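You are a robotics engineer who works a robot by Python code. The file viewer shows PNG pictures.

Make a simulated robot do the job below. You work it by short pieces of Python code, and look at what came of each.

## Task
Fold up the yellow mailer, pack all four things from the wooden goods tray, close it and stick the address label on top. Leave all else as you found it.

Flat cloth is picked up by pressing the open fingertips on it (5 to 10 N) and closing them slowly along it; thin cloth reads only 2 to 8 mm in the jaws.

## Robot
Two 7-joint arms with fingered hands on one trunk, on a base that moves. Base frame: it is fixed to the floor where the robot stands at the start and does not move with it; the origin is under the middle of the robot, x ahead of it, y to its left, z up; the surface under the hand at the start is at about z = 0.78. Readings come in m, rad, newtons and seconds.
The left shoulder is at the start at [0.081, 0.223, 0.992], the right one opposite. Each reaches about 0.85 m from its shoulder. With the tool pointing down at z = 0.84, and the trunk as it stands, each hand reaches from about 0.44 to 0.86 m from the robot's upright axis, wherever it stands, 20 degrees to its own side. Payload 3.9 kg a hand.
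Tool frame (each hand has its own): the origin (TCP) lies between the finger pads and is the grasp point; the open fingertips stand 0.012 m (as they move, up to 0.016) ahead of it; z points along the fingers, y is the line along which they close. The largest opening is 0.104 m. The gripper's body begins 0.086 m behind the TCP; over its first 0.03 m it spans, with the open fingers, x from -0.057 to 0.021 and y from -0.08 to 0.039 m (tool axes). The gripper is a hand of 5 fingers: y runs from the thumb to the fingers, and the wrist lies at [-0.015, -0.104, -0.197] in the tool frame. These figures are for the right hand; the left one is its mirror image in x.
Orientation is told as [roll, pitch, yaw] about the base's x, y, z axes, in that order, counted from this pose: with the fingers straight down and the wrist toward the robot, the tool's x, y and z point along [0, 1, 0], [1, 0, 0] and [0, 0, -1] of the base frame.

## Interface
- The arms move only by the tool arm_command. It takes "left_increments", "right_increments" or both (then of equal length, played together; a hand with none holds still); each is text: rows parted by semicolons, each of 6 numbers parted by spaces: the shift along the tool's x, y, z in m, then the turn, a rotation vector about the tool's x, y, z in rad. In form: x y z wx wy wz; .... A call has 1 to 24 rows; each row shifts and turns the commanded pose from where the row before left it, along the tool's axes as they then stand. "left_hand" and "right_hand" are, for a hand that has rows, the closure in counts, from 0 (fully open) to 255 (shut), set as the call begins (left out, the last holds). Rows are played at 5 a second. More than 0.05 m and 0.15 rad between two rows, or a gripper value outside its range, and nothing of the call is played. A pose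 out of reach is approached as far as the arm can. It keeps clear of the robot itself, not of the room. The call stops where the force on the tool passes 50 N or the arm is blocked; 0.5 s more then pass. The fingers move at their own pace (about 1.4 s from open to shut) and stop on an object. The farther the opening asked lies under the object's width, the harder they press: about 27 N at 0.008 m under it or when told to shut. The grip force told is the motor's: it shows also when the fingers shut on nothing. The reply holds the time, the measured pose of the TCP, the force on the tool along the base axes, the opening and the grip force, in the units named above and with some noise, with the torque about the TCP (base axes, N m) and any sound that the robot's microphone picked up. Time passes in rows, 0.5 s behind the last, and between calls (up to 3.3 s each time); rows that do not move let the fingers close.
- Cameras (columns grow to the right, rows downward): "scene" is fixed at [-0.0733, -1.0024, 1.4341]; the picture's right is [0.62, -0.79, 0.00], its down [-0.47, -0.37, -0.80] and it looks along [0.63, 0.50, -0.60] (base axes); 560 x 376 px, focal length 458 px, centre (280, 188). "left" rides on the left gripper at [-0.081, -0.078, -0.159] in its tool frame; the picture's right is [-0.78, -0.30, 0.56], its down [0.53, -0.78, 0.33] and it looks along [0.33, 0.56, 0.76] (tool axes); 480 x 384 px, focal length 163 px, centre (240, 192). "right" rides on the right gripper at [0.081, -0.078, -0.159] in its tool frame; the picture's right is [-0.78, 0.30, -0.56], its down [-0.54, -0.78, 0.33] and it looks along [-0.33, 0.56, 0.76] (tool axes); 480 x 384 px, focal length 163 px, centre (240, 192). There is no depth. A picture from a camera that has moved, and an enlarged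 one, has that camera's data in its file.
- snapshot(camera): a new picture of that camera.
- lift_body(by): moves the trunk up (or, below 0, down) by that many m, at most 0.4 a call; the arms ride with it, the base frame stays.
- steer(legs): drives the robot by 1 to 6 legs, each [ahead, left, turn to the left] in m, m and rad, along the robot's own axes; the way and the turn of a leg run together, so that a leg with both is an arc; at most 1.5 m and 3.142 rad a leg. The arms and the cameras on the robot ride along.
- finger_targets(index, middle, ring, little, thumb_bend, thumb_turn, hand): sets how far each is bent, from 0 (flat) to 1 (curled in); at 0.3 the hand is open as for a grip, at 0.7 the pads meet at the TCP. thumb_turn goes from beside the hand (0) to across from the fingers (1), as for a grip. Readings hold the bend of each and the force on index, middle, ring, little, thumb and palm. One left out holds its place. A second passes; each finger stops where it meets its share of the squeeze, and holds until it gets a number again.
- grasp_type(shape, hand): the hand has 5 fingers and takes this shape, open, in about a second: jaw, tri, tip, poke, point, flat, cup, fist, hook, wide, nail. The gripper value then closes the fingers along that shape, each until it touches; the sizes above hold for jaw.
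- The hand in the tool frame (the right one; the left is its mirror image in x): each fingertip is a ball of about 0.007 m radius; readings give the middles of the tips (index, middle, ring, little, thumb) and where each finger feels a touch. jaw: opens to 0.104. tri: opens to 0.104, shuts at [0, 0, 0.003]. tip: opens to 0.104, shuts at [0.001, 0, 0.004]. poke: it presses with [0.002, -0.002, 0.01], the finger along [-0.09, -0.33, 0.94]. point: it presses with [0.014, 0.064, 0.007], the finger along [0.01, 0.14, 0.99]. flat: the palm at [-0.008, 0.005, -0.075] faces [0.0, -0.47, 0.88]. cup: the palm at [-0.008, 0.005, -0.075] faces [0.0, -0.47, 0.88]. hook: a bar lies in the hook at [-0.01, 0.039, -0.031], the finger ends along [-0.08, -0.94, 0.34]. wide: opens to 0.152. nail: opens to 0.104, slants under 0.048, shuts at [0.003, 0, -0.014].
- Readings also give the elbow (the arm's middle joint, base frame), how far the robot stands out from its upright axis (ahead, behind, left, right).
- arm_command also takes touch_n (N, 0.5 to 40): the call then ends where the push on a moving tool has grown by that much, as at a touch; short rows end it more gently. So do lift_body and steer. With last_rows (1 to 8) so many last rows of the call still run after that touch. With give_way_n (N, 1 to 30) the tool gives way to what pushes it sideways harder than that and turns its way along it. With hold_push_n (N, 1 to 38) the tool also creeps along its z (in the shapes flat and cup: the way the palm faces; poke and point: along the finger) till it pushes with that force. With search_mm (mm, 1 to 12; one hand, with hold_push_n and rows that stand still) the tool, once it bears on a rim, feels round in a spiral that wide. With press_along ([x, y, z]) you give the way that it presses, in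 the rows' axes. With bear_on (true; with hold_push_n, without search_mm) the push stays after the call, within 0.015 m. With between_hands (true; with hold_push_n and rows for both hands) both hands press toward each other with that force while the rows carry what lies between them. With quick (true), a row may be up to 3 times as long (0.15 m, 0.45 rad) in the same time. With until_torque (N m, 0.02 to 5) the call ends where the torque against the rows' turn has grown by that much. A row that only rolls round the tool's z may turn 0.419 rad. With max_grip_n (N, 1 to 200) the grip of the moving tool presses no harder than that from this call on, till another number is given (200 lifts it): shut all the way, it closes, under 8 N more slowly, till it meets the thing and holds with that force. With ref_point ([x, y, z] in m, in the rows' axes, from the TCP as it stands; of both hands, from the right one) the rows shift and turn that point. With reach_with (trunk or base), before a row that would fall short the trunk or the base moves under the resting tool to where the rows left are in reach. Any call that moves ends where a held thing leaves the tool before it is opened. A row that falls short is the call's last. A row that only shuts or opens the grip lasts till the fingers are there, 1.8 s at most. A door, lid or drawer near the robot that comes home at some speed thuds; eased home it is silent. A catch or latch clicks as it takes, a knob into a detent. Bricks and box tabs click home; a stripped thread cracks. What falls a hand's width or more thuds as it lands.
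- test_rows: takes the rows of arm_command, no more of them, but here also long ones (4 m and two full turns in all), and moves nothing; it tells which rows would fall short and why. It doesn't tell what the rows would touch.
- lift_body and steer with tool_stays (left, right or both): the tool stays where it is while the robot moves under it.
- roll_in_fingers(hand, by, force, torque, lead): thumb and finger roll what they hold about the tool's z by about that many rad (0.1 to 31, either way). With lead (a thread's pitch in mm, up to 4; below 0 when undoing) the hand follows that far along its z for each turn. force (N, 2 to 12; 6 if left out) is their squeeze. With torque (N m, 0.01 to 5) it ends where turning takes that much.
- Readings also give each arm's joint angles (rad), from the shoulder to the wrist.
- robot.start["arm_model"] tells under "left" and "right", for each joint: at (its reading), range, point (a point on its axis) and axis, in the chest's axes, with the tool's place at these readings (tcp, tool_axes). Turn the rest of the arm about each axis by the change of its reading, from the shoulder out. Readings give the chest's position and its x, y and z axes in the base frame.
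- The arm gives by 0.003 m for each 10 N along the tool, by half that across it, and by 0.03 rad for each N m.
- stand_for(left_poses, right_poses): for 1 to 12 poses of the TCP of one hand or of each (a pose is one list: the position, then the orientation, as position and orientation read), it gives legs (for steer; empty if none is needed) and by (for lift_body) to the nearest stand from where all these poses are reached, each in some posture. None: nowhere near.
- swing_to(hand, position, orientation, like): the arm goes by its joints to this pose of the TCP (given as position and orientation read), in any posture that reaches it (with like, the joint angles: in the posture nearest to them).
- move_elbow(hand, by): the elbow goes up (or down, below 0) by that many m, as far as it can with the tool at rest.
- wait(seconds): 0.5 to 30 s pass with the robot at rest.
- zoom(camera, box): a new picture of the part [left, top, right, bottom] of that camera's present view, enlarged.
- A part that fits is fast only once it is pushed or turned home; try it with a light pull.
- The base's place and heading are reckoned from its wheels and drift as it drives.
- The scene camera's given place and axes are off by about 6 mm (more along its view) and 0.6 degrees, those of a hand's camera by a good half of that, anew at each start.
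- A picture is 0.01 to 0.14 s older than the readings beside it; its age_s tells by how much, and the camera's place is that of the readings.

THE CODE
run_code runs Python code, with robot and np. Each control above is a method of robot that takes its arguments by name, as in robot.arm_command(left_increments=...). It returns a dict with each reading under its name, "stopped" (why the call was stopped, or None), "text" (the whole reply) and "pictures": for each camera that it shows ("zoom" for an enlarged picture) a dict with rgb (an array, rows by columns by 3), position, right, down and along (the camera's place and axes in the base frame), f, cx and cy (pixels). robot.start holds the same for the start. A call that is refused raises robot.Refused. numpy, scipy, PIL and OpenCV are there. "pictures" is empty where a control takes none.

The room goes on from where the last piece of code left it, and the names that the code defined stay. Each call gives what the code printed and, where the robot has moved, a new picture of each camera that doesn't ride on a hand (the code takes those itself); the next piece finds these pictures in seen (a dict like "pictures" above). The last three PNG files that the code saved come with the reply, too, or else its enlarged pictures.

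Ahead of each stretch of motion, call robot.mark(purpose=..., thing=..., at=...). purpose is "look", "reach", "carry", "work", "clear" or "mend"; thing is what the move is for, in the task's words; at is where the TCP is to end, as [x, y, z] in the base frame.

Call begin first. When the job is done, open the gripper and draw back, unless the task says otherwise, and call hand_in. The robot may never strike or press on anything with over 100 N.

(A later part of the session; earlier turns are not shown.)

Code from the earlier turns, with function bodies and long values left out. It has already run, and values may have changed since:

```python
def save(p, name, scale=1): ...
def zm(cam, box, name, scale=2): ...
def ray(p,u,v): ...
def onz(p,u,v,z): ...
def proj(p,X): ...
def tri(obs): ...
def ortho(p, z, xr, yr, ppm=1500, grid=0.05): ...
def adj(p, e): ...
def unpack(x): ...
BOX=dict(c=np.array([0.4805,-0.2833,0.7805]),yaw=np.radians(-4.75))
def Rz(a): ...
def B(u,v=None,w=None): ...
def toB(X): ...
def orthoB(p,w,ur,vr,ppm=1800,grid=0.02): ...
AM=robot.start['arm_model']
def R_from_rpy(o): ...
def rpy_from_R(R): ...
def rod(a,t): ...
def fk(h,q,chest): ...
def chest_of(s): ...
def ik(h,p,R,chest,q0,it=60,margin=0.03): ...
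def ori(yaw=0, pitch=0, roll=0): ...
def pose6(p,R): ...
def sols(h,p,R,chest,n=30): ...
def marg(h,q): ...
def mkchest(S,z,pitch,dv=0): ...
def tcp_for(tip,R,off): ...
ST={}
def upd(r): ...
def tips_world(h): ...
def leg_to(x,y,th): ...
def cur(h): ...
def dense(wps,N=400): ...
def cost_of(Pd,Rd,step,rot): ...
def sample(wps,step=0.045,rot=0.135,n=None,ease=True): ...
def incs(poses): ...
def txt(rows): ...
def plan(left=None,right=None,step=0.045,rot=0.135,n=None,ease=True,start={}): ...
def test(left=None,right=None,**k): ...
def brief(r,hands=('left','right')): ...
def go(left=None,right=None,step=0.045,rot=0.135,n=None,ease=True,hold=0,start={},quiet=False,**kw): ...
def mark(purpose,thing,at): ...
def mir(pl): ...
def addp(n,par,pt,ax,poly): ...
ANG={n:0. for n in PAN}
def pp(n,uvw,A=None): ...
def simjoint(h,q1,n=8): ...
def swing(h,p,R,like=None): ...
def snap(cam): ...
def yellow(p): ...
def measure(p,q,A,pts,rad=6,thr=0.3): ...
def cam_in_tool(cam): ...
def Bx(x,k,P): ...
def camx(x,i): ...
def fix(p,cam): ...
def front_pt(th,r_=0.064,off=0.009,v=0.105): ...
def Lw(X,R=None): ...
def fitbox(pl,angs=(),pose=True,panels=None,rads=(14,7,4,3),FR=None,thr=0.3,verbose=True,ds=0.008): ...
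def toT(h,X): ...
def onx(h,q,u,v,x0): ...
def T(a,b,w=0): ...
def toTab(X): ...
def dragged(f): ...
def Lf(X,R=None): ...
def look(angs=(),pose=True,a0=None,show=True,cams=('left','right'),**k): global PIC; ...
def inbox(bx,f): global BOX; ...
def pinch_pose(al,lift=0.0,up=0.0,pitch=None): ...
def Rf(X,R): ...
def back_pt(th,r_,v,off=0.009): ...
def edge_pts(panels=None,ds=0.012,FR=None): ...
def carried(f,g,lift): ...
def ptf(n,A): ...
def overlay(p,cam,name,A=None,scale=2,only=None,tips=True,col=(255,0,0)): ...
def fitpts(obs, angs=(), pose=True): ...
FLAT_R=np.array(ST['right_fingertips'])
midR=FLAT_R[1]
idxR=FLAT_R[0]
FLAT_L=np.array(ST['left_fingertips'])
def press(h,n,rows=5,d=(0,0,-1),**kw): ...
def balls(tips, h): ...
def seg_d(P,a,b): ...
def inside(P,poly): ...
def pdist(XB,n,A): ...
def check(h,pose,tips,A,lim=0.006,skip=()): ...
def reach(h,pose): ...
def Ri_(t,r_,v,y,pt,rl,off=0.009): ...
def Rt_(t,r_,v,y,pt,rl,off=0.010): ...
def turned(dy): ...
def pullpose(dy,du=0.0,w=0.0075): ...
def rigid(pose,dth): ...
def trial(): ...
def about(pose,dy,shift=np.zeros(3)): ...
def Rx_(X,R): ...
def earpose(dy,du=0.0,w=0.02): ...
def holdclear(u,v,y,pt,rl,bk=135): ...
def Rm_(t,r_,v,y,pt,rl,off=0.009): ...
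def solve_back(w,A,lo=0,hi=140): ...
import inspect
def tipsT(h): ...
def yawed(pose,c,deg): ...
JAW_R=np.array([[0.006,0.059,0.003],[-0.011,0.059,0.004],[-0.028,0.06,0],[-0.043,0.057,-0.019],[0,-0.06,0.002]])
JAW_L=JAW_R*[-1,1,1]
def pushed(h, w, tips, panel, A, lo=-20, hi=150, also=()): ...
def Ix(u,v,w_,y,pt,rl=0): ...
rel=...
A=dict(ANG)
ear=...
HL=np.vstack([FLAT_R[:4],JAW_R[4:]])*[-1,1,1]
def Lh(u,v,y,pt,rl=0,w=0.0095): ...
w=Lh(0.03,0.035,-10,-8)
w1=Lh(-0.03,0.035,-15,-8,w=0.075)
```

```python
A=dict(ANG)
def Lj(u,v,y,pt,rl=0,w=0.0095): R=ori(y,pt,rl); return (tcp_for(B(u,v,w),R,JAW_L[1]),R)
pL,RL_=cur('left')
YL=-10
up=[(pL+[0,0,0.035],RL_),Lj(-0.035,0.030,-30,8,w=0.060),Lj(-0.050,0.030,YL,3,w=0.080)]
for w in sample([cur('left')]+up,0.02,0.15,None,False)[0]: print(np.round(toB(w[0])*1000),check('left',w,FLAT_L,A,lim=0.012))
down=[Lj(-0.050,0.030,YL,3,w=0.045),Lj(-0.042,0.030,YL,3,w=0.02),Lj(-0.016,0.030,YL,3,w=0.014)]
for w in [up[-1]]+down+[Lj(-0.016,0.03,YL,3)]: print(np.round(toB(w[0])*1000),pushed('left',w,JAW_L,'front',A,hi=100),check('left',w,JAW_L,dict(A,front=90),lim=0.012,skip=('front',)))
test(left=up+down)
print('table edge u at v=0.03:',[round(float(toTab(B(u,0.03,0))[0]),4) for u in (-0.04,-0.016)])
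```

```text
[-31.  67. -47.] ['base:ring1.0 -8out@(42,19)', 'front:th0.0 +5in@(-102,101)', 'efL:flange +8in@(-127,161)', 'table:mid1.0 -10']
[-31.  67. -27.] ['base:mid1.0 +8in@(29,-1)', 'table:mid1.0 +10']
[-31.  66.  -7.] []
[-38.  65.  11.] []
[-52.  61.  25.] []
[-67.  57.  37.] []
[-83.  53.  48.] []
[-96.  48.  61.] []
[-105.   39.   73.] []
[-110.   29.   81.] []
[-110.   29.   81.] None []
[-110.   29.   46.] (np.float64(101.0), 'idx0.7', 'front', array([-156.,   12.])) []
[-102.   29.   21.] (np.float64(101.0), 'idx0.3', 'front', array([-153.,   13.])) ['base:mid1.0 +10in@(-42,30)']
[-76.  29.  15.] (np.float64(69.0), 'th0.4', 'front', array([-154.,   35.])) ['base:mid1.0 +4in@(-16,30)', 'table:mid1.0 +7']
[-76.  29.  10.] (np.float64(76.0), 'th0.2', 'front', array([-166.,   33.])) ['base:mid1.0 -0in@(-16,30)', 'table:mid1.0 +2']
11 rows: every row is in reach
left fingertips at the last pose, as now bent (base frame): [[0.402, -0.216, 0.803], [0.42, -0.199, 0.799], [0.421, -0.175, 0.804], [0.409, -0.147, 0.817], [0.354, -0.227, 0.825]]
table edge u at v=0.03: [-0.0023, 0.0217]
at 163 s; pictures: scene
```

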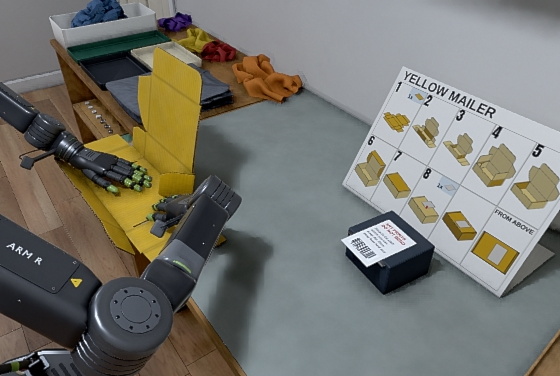

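```python
mark('work','base of the mailer, held down',cur('right')[0]-[0,0,0.008])
r=press('right',14,rows=6,bear_on=True)
assert r['right_mean force'][2]>7
down=[Lj(-0.050,0.030,YL,3,w=0.045),Lj(-0.040,0.030,YL,3,w=0.020),Lj(-0.013,0.030,YL,3,w=0.014)]
mark('reach','front wall',down[-1][0])
r=go(left=up,step=0.035,rot=0.14)
r=upd(robot.grasp_type(shape='jaw',hand='left')); brief(r)
print(np.round(tipsT('left'),3),ST['left_bend'])
look(angs=('back','ebR','front','efR'),pose=True)
```

```text
> left_mean force: [-0.9, 1.07, 21.93]
  > left_touch: [[-0.0113, 0.0946, -0.0199], [0.0119, 0.1061, -0.0169], [0.0335, 0.0959, -0.02], -, -]
  > right_mean force: [-1.3, -2.47, 6.81]
  > right_touch: [[0.0117, 0.0956, -0.0196], [-0.0113, 0.1075, -0.0184], [-0.0344, 0.0967, -0.0226], -, -]
  > right joints allow a turn about the tool's z of: [2.618, -2.443]
L tcpB [-31.8  65.5 -48. ] ypr [-55.2  19.5  -0.8] F_B [-1.1 -0.1 24.2] w 0.0 ff [2.0, 18.1, 3.6, 0.0, 0.0, 0.0] q [ 1.18  0.85 -1.9   1.82  0.12 -0.08  1.  ]
R tcpB [  14.2 -188.   -33.6] ypr [90.3 10.  -0.7] F_B [-1.9 -1.7 10.5] w 0.0 ff [2.3, 6.2, 3.6, 0.1, 0.1, 0.1] q [ 0.65  0.87 -0.89  1.6   1.74 -1.   -1.18]
Traceback (most recent call last):
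  File "code87", line 3, in <module>
    assert r['right_mean force'][2]>7
           ^^^^^^^^^^^^^^^^^^^^^^^^^^
AssertionError
at 165 s; pictures: scene
```

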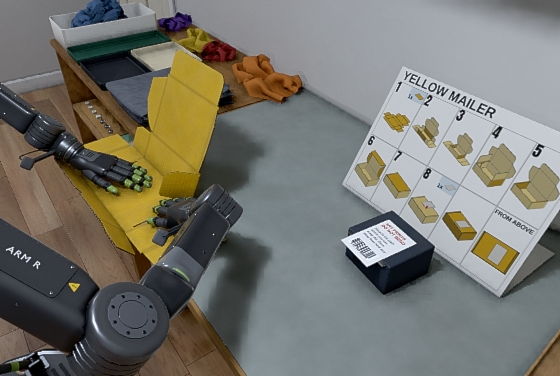

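```python
look(angs=('back','ebR','lid'),pose=True,a0=dict(back=58,ebR=130))
print(toB(tips_world('right')), ST['right_finger forces'],ST['right_bend'])
print(check('right',cur('right'),tipsT('right'),ANG,lim=0.008))
zm('right',[200,100,380,240],'z.png',2)
```

```text
fit: c [ 0.3845 -0.21    0.7797] yaw -12.42 moved(B) [-1.9  0.6  0. ] {'back': np.float64(64.0), 'ebR': np.float64(133.8), 'lid': np.float64(1.2)} n [58, 125] med 0.6
[[ 0.0023 -0.0977  0.0082]
 [ 0.0255 -0.0854  0.0065]
 [ 0.0479 -0.096   0.0076]
 [ 0.0695 -0.1204  0.0157]
 [-0.0253 -0.1405  0.0222]] [2.3, 6.2, 3.6, 0.1, 0.1, 0.1] [0.0, 0.0, 0.0, 0.0, 0.7, 0.0]
['base:mid1.0 -3in@(25,-85)', 'back:lit1.0 +7in@(88,-120)', 'ebR:ring1.0 +4out@(71,-153)', 'oR:lit1.0 +6in@(69,-121)', 'table:mid1.0 -1']
at 165 s; pictures: l.png, r.png, z.png
```

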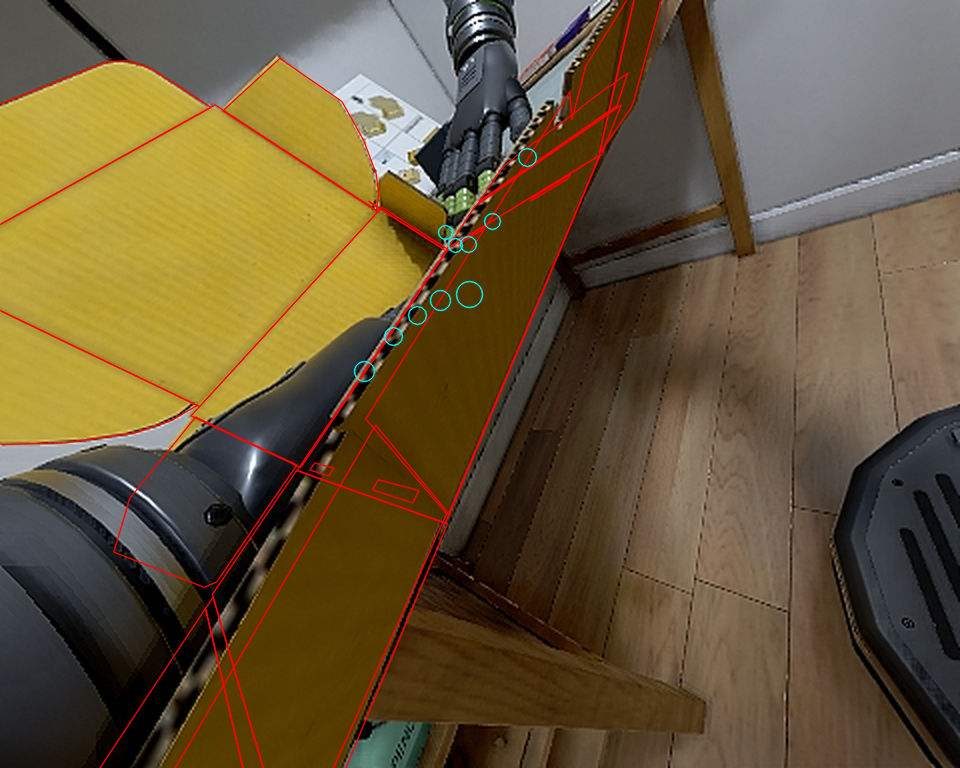

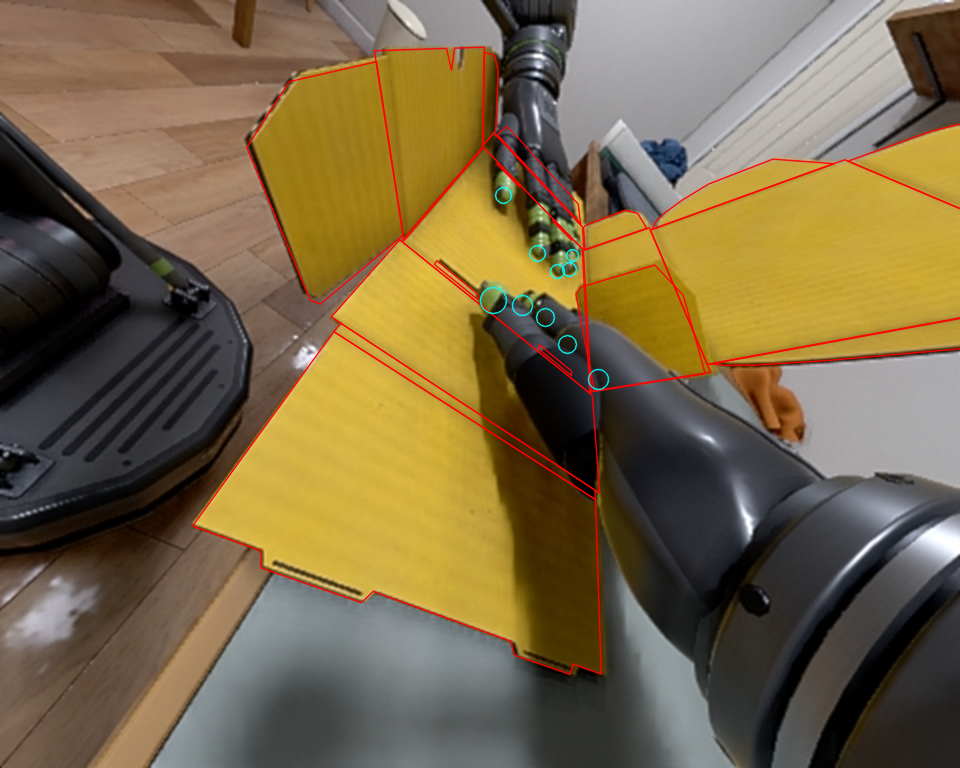

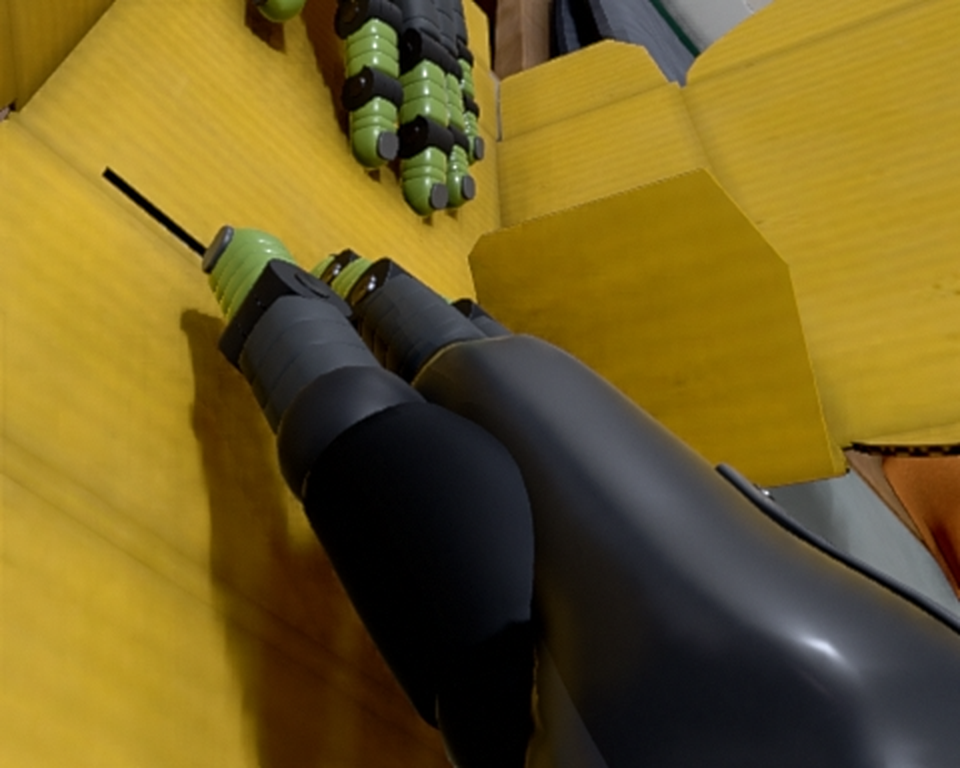

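```python
BOX['yaw']=np.radians(-12.7); BOX['c']=np.array([0.3858,-0.2108,0.7797])
pL,RL_=cur('left')
up=[(pL+[0,0,0.035],RL_),Lj(-0.035,0.030,-30,8,w=0.060),Lj(-0.050,0.030,YL,3,w=0.080)]
down=[Lj(-0.050,0.030,YL,3,w=0.045),Lj(-0.040,0.030,YL,3,w=0.020),Lj(-0.013,0.030,YL,3,w=0.014)]
mark('reach','front wall',down[-1][0])
r=go(left=up,step=0.035,rot=0.14)
r=upd(robot.grasp_type(shape='jaw',hand='left')); brief(r)
print(np.round(tipsT('left'),3),ST['left_bend'])
look(angs=('back','ebR','front','efR'),pose=True)
```

```text
> right_touch: [[0.0116, 0.0951, -0.0192], [-0.0098, 0.1073, -0.0166], [-0.0319, 0.0976, -0.0182], [-0.0598, 0.0812, -0.0348], -]
  > left joints allow a turn about the tool's z of: [1.047, -1.396]
L tcpB [-105.8   24.9   67.5] ypr [-10.1  -0.8   2.5] F_B [0.  0.8 0.2] w 0.0959 ff [0.0, 0.0, 0.0, 0.1, 0.0, 0.2] q [ 1.45  0.52 -1.85  2.37  0.57 -1.52  1.66]
R tcpB [  14.7 -187.7  -33.1] ypr [90.6 10.8 -0.8] F_B [-2.5 -2.6 14.4] w 0.0 ff [2.2, 11.6, 0.9, 1.6, 0.0, 0.1] q [ 0.65  0.86 -0.89  1.59  1.76 -1.   -1.21]
  > right_touch: [[0.0121, 0.0951, -0.0191], [-0.0102, 0.1067, -0.0162], [-0.033, 0.0958, -0.0177], [-0.0591, 0.0809, -0.036], -]
L tcpB [-106.    25.1   67.4] ypr [-10.1  -0.8   2.5] F_B [-0.5 -0.7  0.7] w 0.0977 ff [0.0, 0.0, 0.1, 0.0, 0.1, 0.0] q [ 1.45  0.52 -1.85  2.37  0.57 -1.52  1.66]
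R tcpB [  15.  -186.9  -34.4] ypr [90.6 10.9 -0.8] F_B [-3.4 -2.  15.7] w 0.0961 ff [1.6, 12.7, 0.4, 1.9, 0.0, 0.1] q [ 0.65  0.86 -0.89  1.59  1.76 -1.   -1.21]
[[-0.005  0.06   0.002]
 [ 0.011  0.062  0.004]
 [ 0.028  0.067 -0.002]
 [ 0.045  0.058 -0.021]
 [-0.008 -0.054  0.004]] [0.3, 0.28, 0.25, 0.28, 0.33, 0.92]
fit: c [ 0.3844 -0.2103  0.7797] yaw -12.51 moved(B) [-1.5  0.2  0. ] {'back': np.float64(56.7), 'ebR': np.float64(132.4), 'front': np.float64(56.2), 'efR': np.float64(-8.8)} n [133, 144] med 0.41
at 169 s; pictures: scene, l.png, r.png
```

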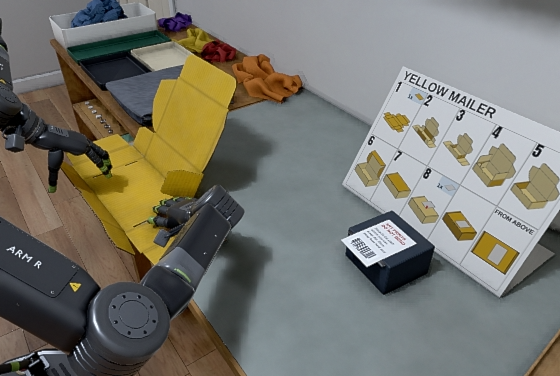

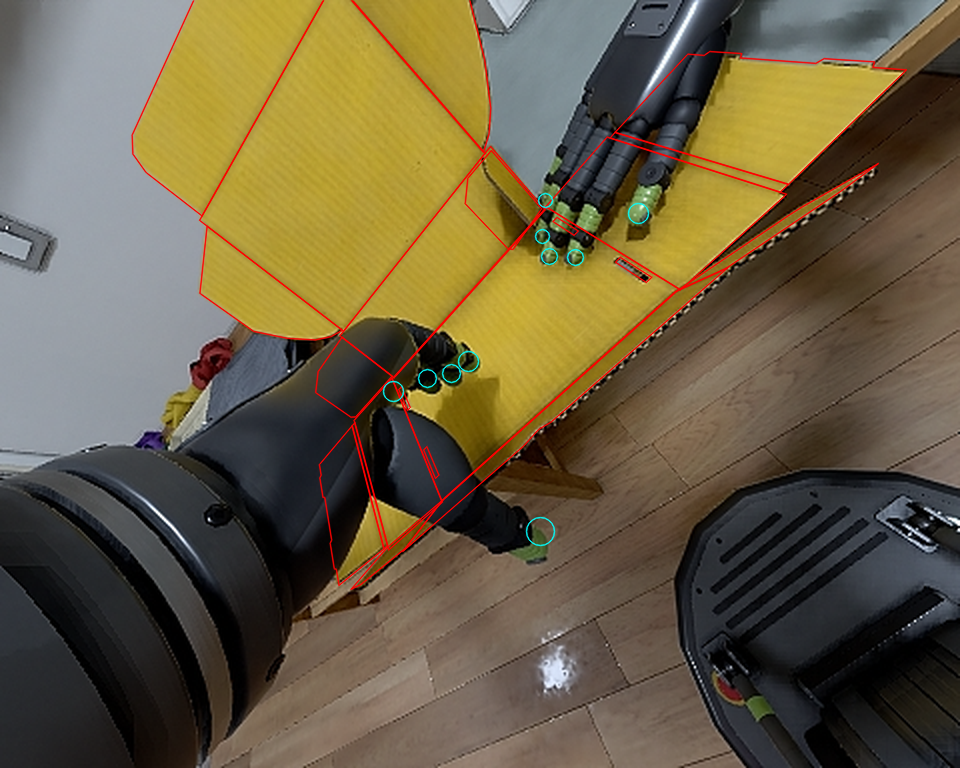

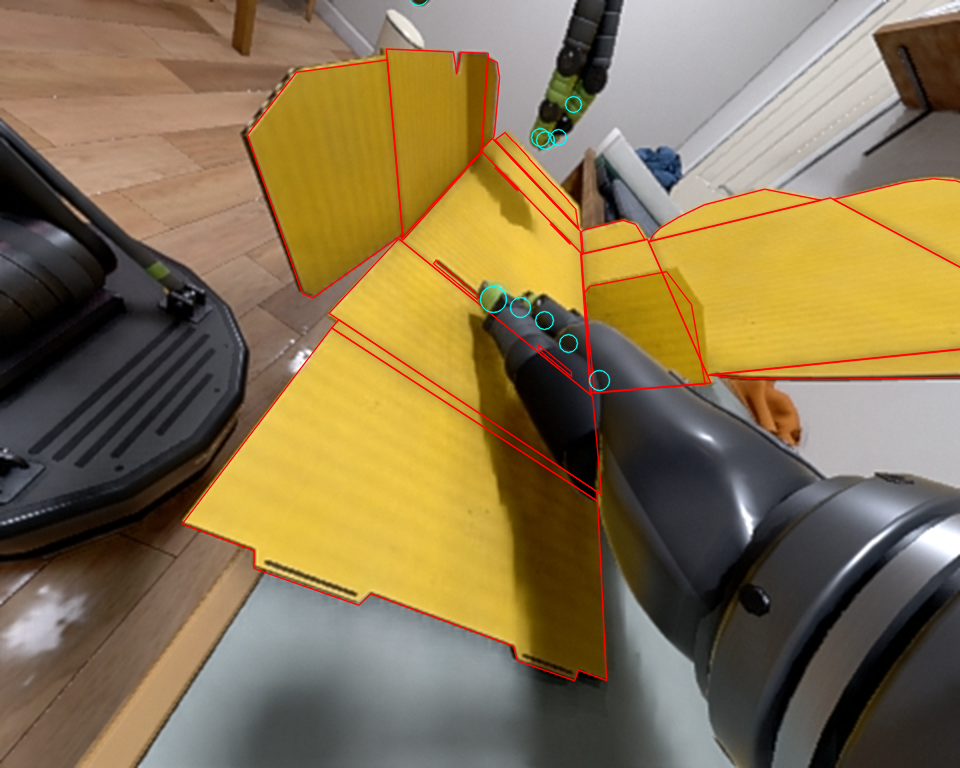

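```python
down=[Lj(-0.046,0.030,YL,3,w=0.040),Lj(-0.036,0.030,YL,3,w=0.018),Lj(-0.013,0.030,YL,3,w=0.013)]
mark('work','front wall',down[-1][0])
r=go(left=down,step=0.014,touch_n=None) if False else go(left=down,step=0.014)
look(angs=('back','ebR','front','efR'),pose=True,a0=dict(front=78,ebR=118))
print(toB(tips_world('left')))
```

```text
> left_touch: [-, -, -, -, [-0.0038, -0.0309, -0.0575]]
  > right_touch: [[0.0118, 0.0957, -0.0175], [-0.0109, 0.1059, -0.0164], -, [-0.0607, 0.0884, -0.0466], -]
  > left joints allow a turn about the tool's z of: [1.222, -1.396]
L tcpB [-72.9  29.4  13.6] ypr [-9.8  3.2 -0.2] F_B [-0.8  0.3  0.5] w 0.0955 ff [0.0, 0.0, 0.0, 0.0, 0.8, 0.0] q [ 1.36  0.56 -1.94  2.24  0.34 -1.35  1.68]
R tcpB [  15.8 -187.   -33.9] ypr [90.5 10.9 -0.8] F_B [-3.2  0.1 15.4] w 0.0001 ff [1.9, 13.6, 0.1, 1.1, 0.0, 0.0] q [ 0.65  0.86 -0.88  1.59  1.76 -1.   -1.2 ]
fit: c [ 0.3856 -0.2097  0.7797] yaw -12.55 moved(B) [1.1 0.8 0. ] {'back': np.float64(56.5), 'ebR': np.float64(113.3), 'front': np.float64(66.5), 'efR': np.float64(-7.3)} n [78, 130] med 0.5
[[-0.016   0.012   0.0141]
 [-0.0136  0.0292  0.0129]
 [-0.0109  0.045   0.0166]
 [-0.0116  0.0613  0.0355]
 [-0.1326  0.0385  0.0091]]
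at 172 s; pictures: scene, l.png, r.png
```

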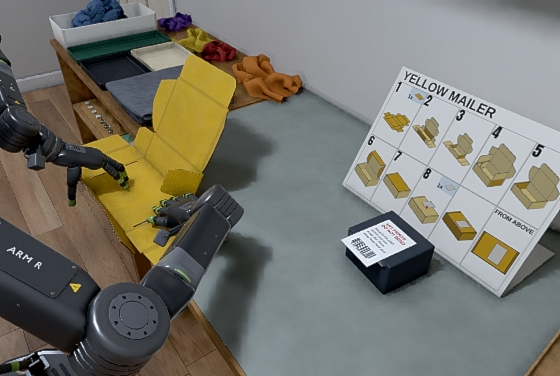

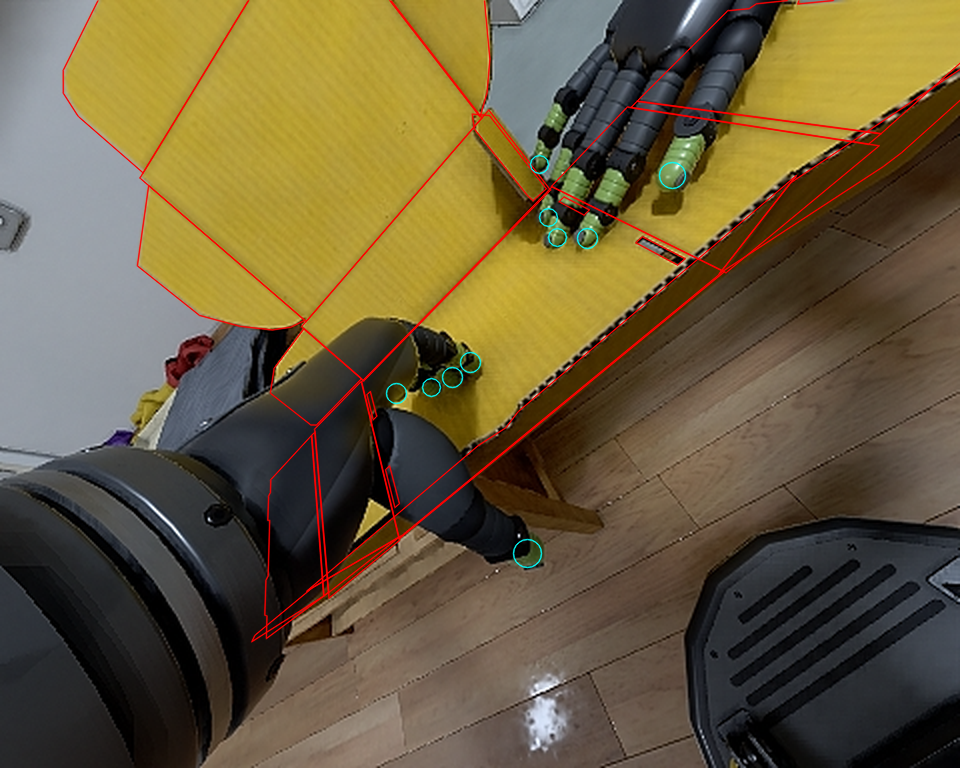

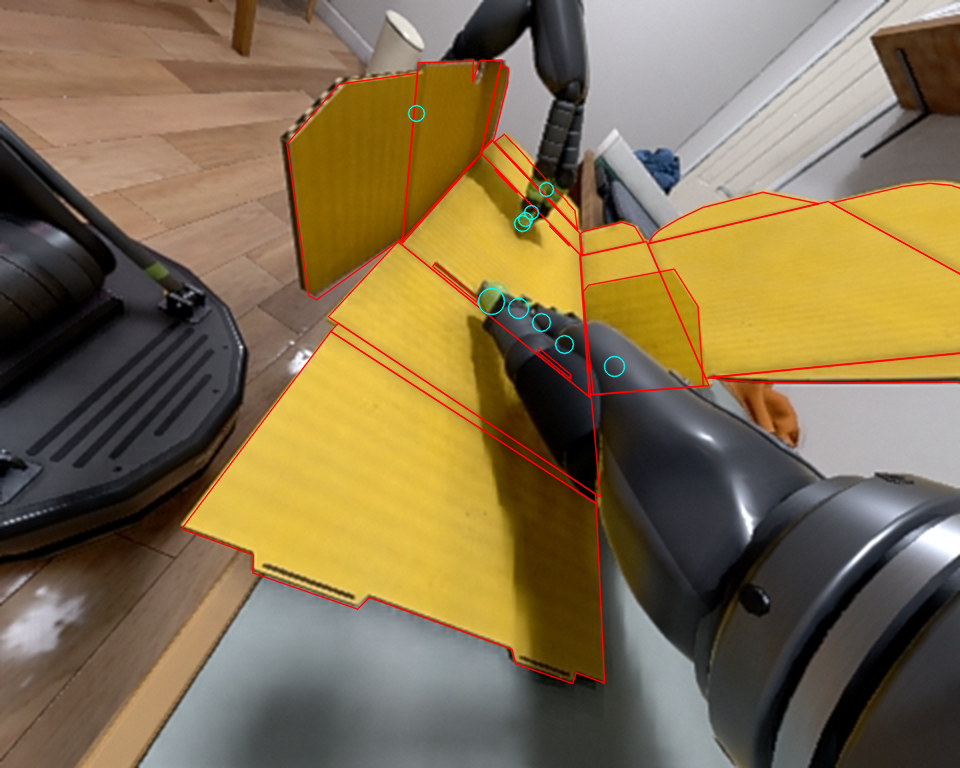

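```python
print(np.round(tipsT('right'),3),ST['right_bend'])
w=Lj(0.001,0.030,YL,3,w=0.0095)
mark('work','front wall',w[0])
r=go(left=[Lj(-0.003,0.030,YL,3,w=0.012),w],step=0.008,quiet=True)
r=press('left',22,rows=8,bear_on=True)
look(angs=('back','ebR','front','efR'),pose=True,a0=dict(front=78,ebR=113))
print(toB(tips_world('left')),ST['left_bend'])
```

```text
[[ 0.012  0.096 -0.023]
 [-0.011  0.105 -0.02 ]
 [-0.032  0.098 -0.024]
 [-0.056  0.082 -0.048]
 [ 0.04   0.057 -0.047]] [0.0, 0.0, 0.0, 0.0, 0.7, 0.0]
  > left_mean force: [-5.34, 3.55, 18.23]
  > left_touch: [-, [0.0098, 0.0611, 0.0121], -, -, [-0.0081, -0.0233, -0.0683]]
  > right_mean force: [-1.12, 0.46, 13.24]
  > right_touch: [-, [-0.0111, 0.1058, -0.0162], [-0.0372, 0.0895, -0.0422], [-0.0589, 0.0803, -0.0341], -]
  > left joints allow a turn about the tool's z of: [1.222, -1.571]
L tcpB [-57.1  29.3   8.1] ypr [-9.7  5.8  0.1] F_B [-8.4  2.6 22.3] w 0.0934 ff [0.0, 21.5, 0.0, 0.0, 0.6, 0.0] q [ 1.33  0.55 -1.94  2.19  0.28 -1.32  1.67]
R tcpB [  14.7 -187.8  -32.5] ypr [90.2 10.7 -0.7] F_B [-0.7 -1.7 13.3] w 0.0001 ff [0.2, 13.8, 1.1, 1.2, 0.1, 0.2] q [ 0.65  0.86 -0.89  1.59  1.75 -1.   -1.2 ]
fit: c [ 0.3839 -0.2098  0.7797] yaw -12.54 moved(B) [-1.6 -0.5  0. ] {'back': np.float64(54.0), 'ebR': np.float64(113.4), 'front': np.float64(82.9), 'efR': np.float64(-7.5)} n [77, 107] med 0.56
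[[ 0.0025  0.0134  0.0114]
 [ 0.0034  0.0304  0.0092]
 [ 0.0074  0.0464  0.014 ]
 [ 0.0058  0.0628  0.0328]
 [-0.1088  0.0379  0.0014]] [0.31, 0.31, 0.3, 0.3, 0.37, 0.97]
at 177 s; pictures: scene, l.png, r.png
```

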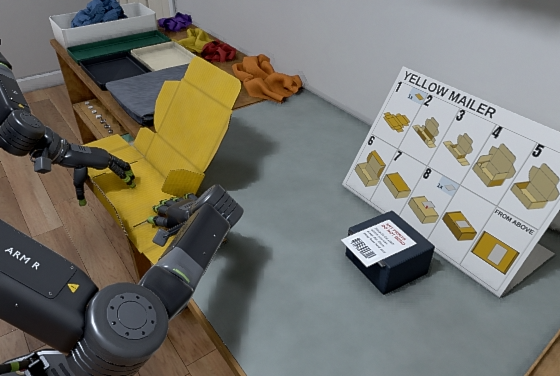

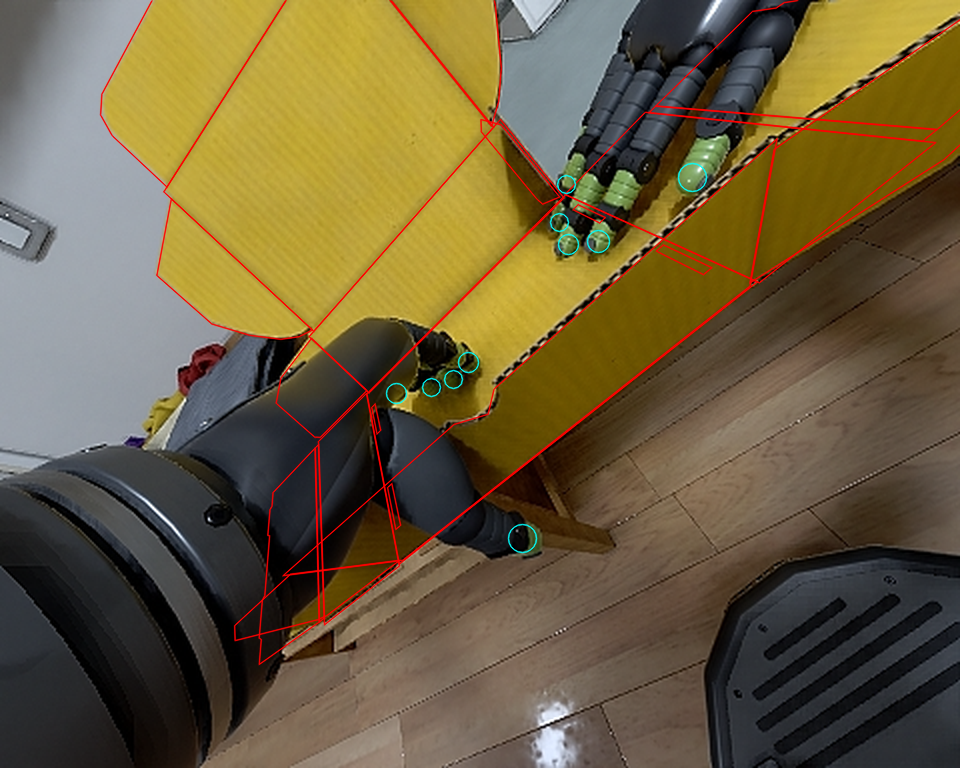

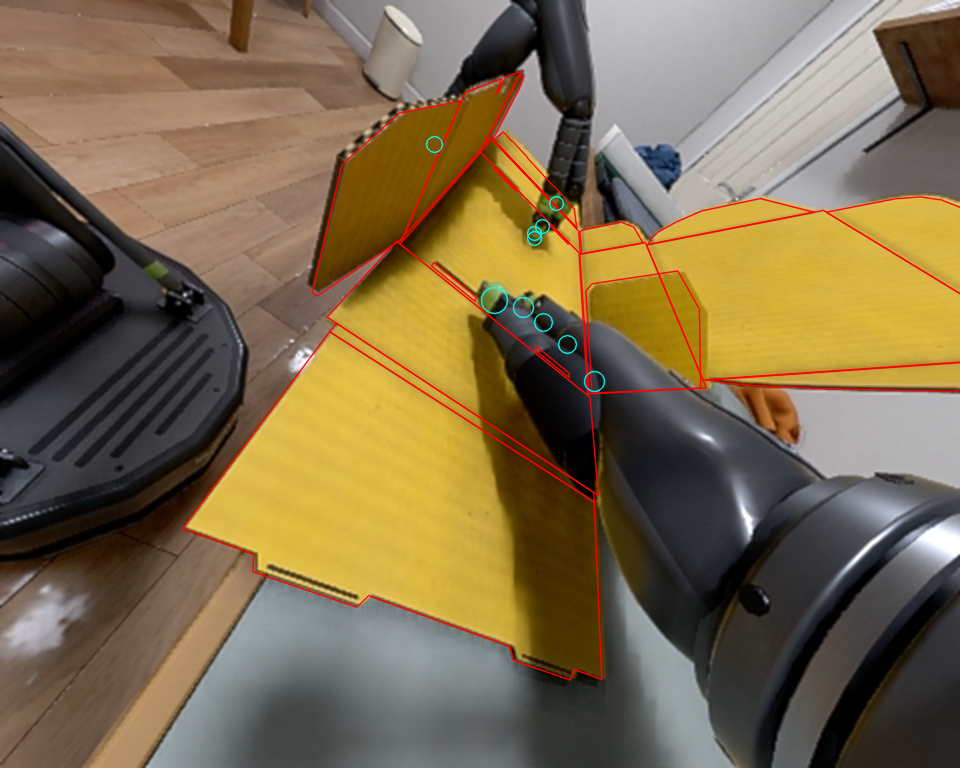

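```python
pR,RR_=cur('right')
out=[Ix(-0.008,-0.110,0.016,90,9),Ix(-0.022,-0.150,0.030,90,8),Ix(-0.040,-0.205,0.050,90,6)]
for w in out: print(check('right',w,FLAT_R,ANG,lim=0.008,skip=('ebR',)),round(reach('right',w),3))
st0={'right':(pR+[0,0,-0.005],RR_)}
test(right=out,start=st0)
mark('clear','right back ear',out[-1][0])
r=go(right=out,step=0.025,start=st0)
look(angs=('back','ebR','front','efR','lid'),pose=True,a0=dict(back=66,ebR=72))
print(ST['trunk travel left (down, up)'],ST['chest position'],ST['robot x, y, heading'])
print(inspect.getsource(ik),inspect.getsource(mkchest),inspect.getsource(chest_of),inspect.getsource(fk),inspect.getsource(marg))
print(AM['right'] if 'right' in AM else AM)
```

```text
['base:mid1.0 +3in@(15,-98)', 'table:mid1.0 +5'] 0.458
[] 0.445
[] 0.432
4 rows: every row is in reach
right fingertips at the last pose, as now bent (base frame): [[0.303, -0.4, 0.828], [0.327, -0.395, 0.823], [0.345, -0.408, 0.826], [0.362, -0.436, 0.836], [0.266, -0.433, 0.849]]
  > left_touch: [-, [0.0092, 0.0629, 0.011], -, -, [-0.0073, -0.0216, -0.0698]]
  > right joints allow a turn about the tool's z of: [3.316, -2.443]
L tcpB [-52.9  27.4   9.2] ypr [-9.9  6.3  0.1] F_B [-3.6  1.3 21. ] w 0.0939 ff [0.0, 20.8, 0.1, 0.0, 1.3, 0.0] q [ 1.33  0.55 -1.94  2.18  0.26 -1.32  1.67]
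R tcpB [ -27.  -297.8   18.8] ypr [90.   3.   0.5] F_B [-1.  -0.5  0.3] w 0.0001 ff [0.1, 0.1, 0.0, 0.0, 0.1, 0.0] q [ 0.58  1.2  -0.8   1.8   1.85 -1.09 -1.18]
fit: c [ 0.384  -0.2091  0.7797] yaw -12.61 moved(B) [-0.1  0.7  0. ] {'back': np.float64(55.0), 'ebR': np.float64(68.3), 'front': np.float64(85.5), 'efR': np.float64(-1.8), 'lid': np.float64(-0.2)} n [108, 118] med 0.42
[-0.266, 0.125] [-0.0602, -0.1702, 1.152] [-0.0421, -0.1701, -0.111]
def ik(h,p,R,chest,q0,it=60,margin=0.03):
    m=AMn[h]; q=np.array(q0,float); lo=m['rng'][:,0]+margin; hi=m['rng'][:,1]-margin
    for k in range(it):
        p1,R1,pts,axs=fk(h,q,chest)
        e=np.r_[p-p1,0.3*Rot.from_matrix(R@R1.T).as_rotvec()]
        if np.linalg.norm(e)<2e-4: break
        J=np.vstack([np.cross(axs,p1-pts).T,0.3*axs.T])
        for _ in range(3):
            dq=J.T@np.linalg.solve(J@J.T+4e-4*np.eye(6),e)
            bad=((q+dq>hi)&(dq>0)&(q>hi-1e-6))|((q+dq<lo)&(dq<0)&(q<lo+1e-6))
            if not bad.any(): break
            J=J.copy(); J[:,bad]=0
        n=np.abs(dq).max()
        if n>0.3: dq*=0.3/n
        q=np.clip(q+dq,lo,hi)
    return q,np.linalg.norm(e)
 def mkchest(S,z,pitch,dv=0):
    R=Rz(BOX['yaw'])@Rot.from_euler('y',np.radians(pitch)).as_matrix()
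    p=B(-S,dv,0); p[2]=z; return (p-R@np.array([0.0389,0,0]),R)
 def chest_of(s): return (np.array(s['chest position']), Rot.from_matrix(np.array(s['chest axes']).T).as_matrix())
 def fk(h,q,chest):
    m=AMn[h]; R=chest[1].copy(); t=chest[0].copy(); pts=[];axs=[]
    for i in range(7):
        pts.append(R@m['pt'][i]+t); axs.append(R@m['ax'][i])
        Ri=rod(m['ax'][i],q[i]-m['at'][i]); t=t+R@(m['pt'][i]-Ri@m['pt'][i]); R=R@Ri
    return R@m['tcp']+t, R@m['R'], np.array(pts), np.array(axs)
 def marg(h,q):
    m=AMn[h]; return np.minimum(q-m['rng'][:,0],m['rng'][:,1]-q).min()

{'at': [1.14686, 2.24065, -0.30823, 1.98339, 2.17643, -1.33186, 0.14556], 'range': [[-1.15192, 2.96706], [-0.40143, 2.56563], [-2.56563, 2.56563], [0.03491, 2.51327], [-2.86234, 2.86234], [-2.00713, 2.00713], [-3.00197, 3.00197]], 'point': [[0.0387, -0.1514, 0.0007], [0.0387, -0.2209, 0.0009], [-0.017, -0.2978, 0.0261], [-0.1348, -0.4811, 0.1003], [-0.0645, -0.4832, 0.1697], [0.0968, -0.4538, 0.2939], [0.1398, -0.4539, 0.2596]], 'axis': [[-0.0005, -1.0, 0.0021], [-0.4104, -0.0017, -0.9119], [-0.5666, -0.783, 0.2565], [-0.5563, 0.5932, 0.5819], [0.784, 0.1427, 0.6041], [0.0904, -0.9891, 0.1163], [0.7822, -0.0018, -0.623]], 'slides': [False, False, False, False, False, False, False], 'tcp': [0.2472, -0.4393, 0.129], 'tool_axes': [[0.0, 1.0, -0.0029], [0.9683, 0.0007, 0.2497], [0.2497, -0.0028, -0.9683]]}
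at 182 s; pictures: scene, l.png, r.png
```

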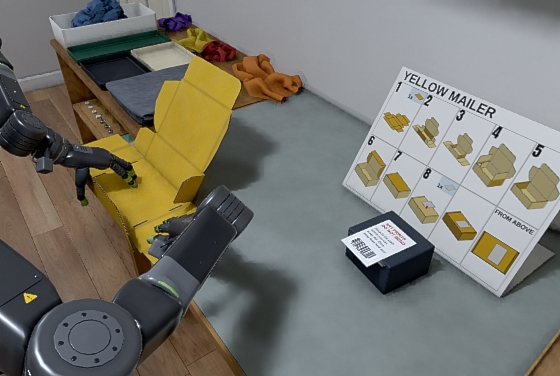

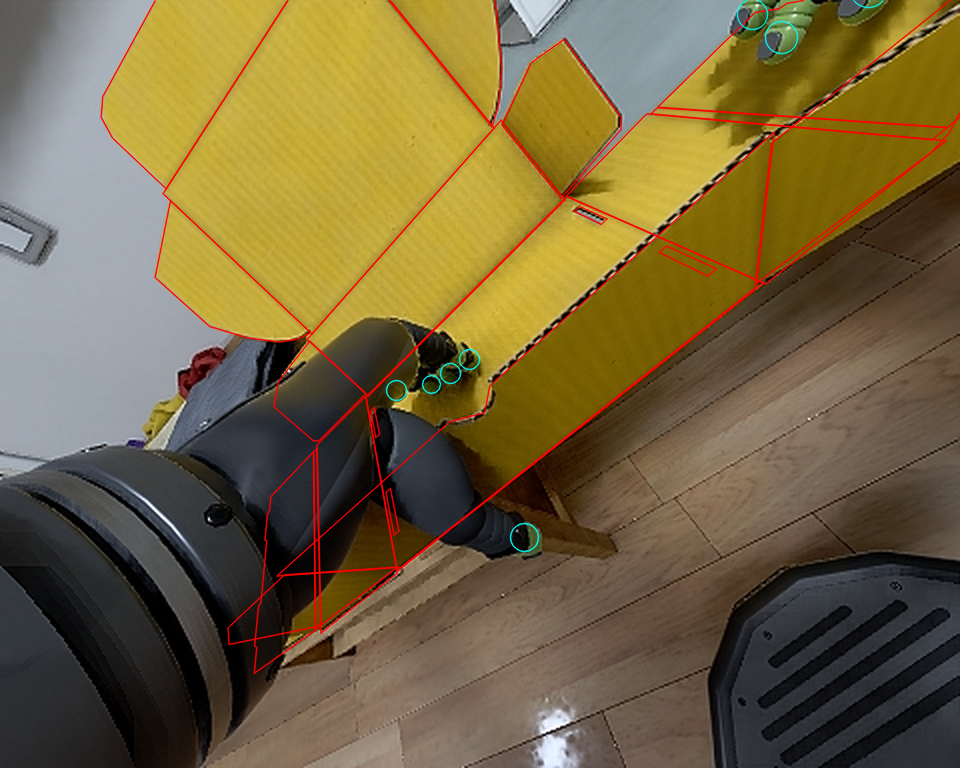

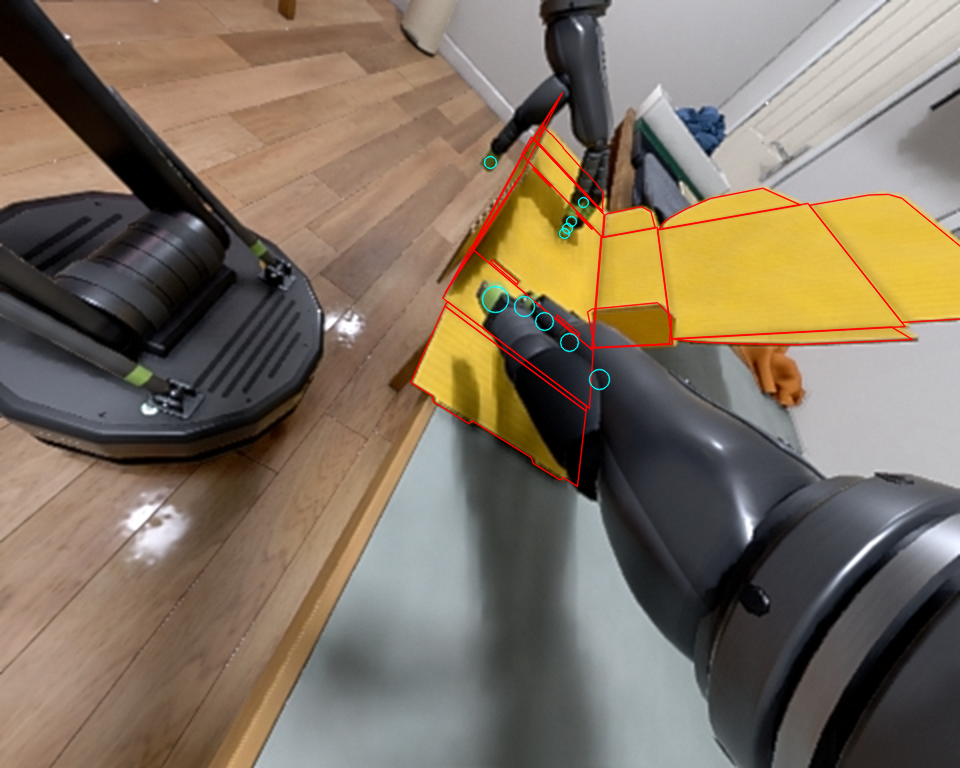

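```python
A=dict(ANG,dR=33,efR=-5)
def Mx(u,v,w_,y,pt,rl=0): R=ori(y,pt,rl); return (tcp_for(B(u,v,w_),R,midR),R)
def Ib(th,r_,v,y,pt,rl=0,off=0.009): R=ori(y,pt,rl); return (tcp_for(back_pt(th,r_,v,off),R,idxR),R)
def side_pt(al,r_,u,off=0.009,sg=-1):
    t=np.radians(al); return B(u,sg*(0.1195+r_*np.cos(t)+off*np.sin(t)),0.001+r_*np.sin(t)-off*np.cos(t))
def Ms(al,r_,u,y,pt,rl=0,off=0.009): R=ori(y,pt,rl); return (tcp_for(side_pt(al,r_,u,off),R,midR),R)
bw=[Ix(0.06,-0.195,0.045,90,12),Ix(0.135,-0.160,0.032,90,15),Ib(47,0.052,-0.108,90,15),Ib(70,0.050,-0.106,90,15),Ib(92,0.048,-0.106,90,15)]
for w in bw: print('bw',np.round(toB(w[0]+w[1]@idxR)*1000),pushed('right',w,FLAT_R,'back',A,hi=100,lo=40,also=('lid','ebR','dR')),check('right',w,FLAT_R,A,lim=0.006,skip=('back','lid','ebR','dR')))
fe=[Mx(0.04,-0.205,0.05,90,10),Mx(-0.07,-0.215,0.05,90,6),Mx(-0.140,-0.20,0.045,90,4),Mx(-0.146,-0.150,0.04,90,4),Mx(-0.10,-0.140,0.04,90,4),Mx(-0.05,-0.135,0.04,90,5),Ix(-0.042,-0.110,0.042,90,6),Ix(-0.041,-0.088,0.042,90,6)]
for w in fe: print('fe',np.round(toB(w[0]+w[1]@idxR)*1000),pushed('right',w,FLAT_R,'efR',A,hi=150),pushed('right',w,FLAT_R,'ebR',dict(A,back=73),hi=150,lo=60),check('right',w,FLAT_R,dict(A,back=73),lim=0.006,skip=('efR','ebR')),round(reach('right',w),3))
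fl=[Mx(-0.05,-0.17,0.05,80,10),Mx(-0.10,-0.21,0.025,45,20),Mx(-0.098,-0.205,-0.012,25,26),Ms(0,0.08,-0.064,25,26,off=0.013),Ms(15,0.08,-0.062,30,26),Ms(32,0.092,-0.052,52,24),Ms(55,0.11,-0.025,80,20),Ms(78,0.122,-0.012,90,15)]
A2=dict(A,back=73,efR=90,ebR=90)
for w in fl: print('fl',np.round(toB(w[0]+w[1]@midR)*1000),pushed('right',w,FLAT_R,'oR',A2,hi=100,lo=-10,also=('sR','iR')),check('right',w,FLAT_R,A2,lim=0.006,skip=('oR','sR','iR')),round(reach('right',w),3))
test(right=bw+fe,step=0.06,rot=0.3)
r=robot.test_rows(right_increments=txt(incs([cur('right')]+fe[1:]+fl))); print(r['text'])
```

```text
bw [  60. -195.   45.] None []
bw [ 135. -160.   32.] None []
bw [ 121. -108.   33.] (np.float64(53.0), 'idx0.8', 'back', array([ 138., -122.])) []
bw [ 105. -106.   45.] (np.float64(74.0), 'idx0.8', 'back', array([ 138., -120.])) []
bw [  86. -106.   49.] (np.float64(92.0), 'idx0.8', 'back', array([ 137., -120.])) []
fe [  17. -217.   53.] None None [] 0.491
fe [ -93. -227.   54.] None None [] 0.393
fe [-163. -212.   49.] None None [] 0.329
fe [-169. -162.   44.] (np.float64(-8.0), 'lit1.0', 'efR', array([-133., -185.])) None [] 0.308
fe [-123. -152.   44.] (np.float64(34.0), 'lit1.0', 'efR', array([-130., -178.])) None [] 0.341
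fe [ -73. -147.   44.] (np.float64(74.0), 'mid1.0', 'efR', array([-116., -152.])) None [] 0.385
fe [ -42. -110.   42.] (np.float64(114.0), 'mid1.0', 'efR', array([-111., -182.])) (np.float64(85.0), 'lit1.0', 'ebR', array([ 111., -183.])) [] 0.409
fe [-41. -88.  42.] (np.float64(135.0), 'idx1.0', 'efR', array([-117., -166.])) (np.float64(105.0), 'lit1.0', 'ebR', array([ 111., -181.])) [] 0.408
fl [ -50. -170.   50.] (np.float64(52.0), 'mid1.0', 'oR', array([ -50., -189.])) [] 0.369
fl [-100. -210.   25.] None [] 0.297
fl [ -98. -205.  -12.] None [] 0.322
fl [ -64. -200.  -12.] (np.float64(3.0), 'ring0.8', 'iR', array([ -79., -229.])) [] 0.328
fl [ -62. -199.   13.] (np.float64(19.0), 'mid0.8', 'iR', array([ -78., -209.])) [] 0.31
fl [ -52. -202.   42.] (np.float64(33.0), 'idx1.0', 'iR', array([ -78., -208.])) [] 0.334
fl [ -25. -190.   86.] (np.float64(55.0), 'mid1.0', 'iR', array([ -25., -230.])) [] 0.405
fl [ -12. -154.  118.] (np.float64(78.0), 'mid1.0', 'iR', array([ -12., -242.])) [] 0.416
15 rows: every row is in reach
right fingertips at the last pose, as now bent (base frame): [[0.326, -0.286, 0.821], [0.35, -0.281, 0.816], [0.369, -0.293, 0.82], [0.385, -0.322, 0.83], [0.289, -0.32, 0.839]]
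every row is in reach
right fingertips at the last pose, as now bent (base frame): [[0.315, -0.364, 0.9], [0.339, -0.358, 0.897], [0.357, -0.371, 0.899], [0.373, -0.401, 0.905], [0.277, -0.4, 0.911]]
at 185 s; pictures: scene
```

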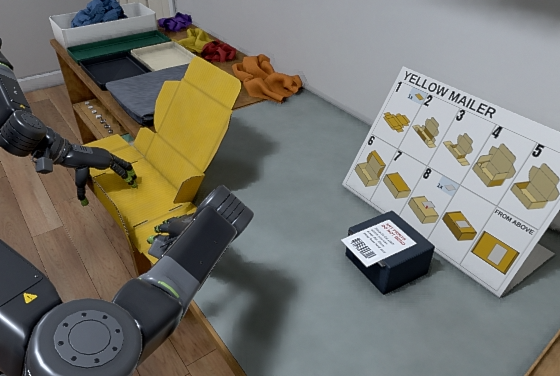

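```python
mark('mend','back wall',bw[-1][0])
r=go(right=bw[:3],step=0.035,quiet=True)
r=go(right=bw[3:4]+[Ib(95,0.048,-0.106,90,15)],step=0.012,hold=1)
look(angs=('back','ebR','front','lid'),pose=True,a0=dict(back=90,ebR=68),show=True)
print(toB(tips_world('right')))
```

```text
> left_touch: [-, [0.0098, 0.061, 0.0113], -, -, [-0.0072, -0.0218, -0.07]]
  > right_touch: [[0.0153, 0.0859, -0.0371], -, -, -, -]
  > right joints allow a turn about the tool's z of: [3.84, -1.92]
L tcpB [-51.6  26.2   7.6] ypr [-10.    6.2   0. ] F_B [-2.   0.5 22.8] w 0.0911 ff [0.0, 21.1, 0.0, 0.0, 1.2, 0.0] q [ 1.33  0.55 -1.93  2.19  0.27 -1.31  1.67]
R tcpB [  97.1 -191.2    0.8] ypr [89.7 14.9  0.3] F_B [ 3.2  1.3 -1.4] w 0.0961 ff [3.7, 0.0, 0.0, 0.0, 0.0, 0.1] q [ 0.82  0.72 -0.84  1.26  1.86 -1.18 -1.32]
fit: c [ 0.3849 -0.2115  0.7797] yaw -12.44 moved(B) [ 1.4 -2.2  0. ] {'back': np.float64(91.3), 'ebR': np.float64(69.0), 'front': np.float64(85.0), 'lid': np.float64(0.6)} n [80, 90] med 0.55
[[ 0.0863 -0.1039  0.0483]
 [ 0.1072 -0.0915  0.0464]
 [ 0.1281 -0.1007  0.0495]
 [ 0.1494 -0.127   0.054 ]
 [ 0.0561 -0.1458  0.0612]]
at 191 s; pictures: scene, l.png, r.png
```

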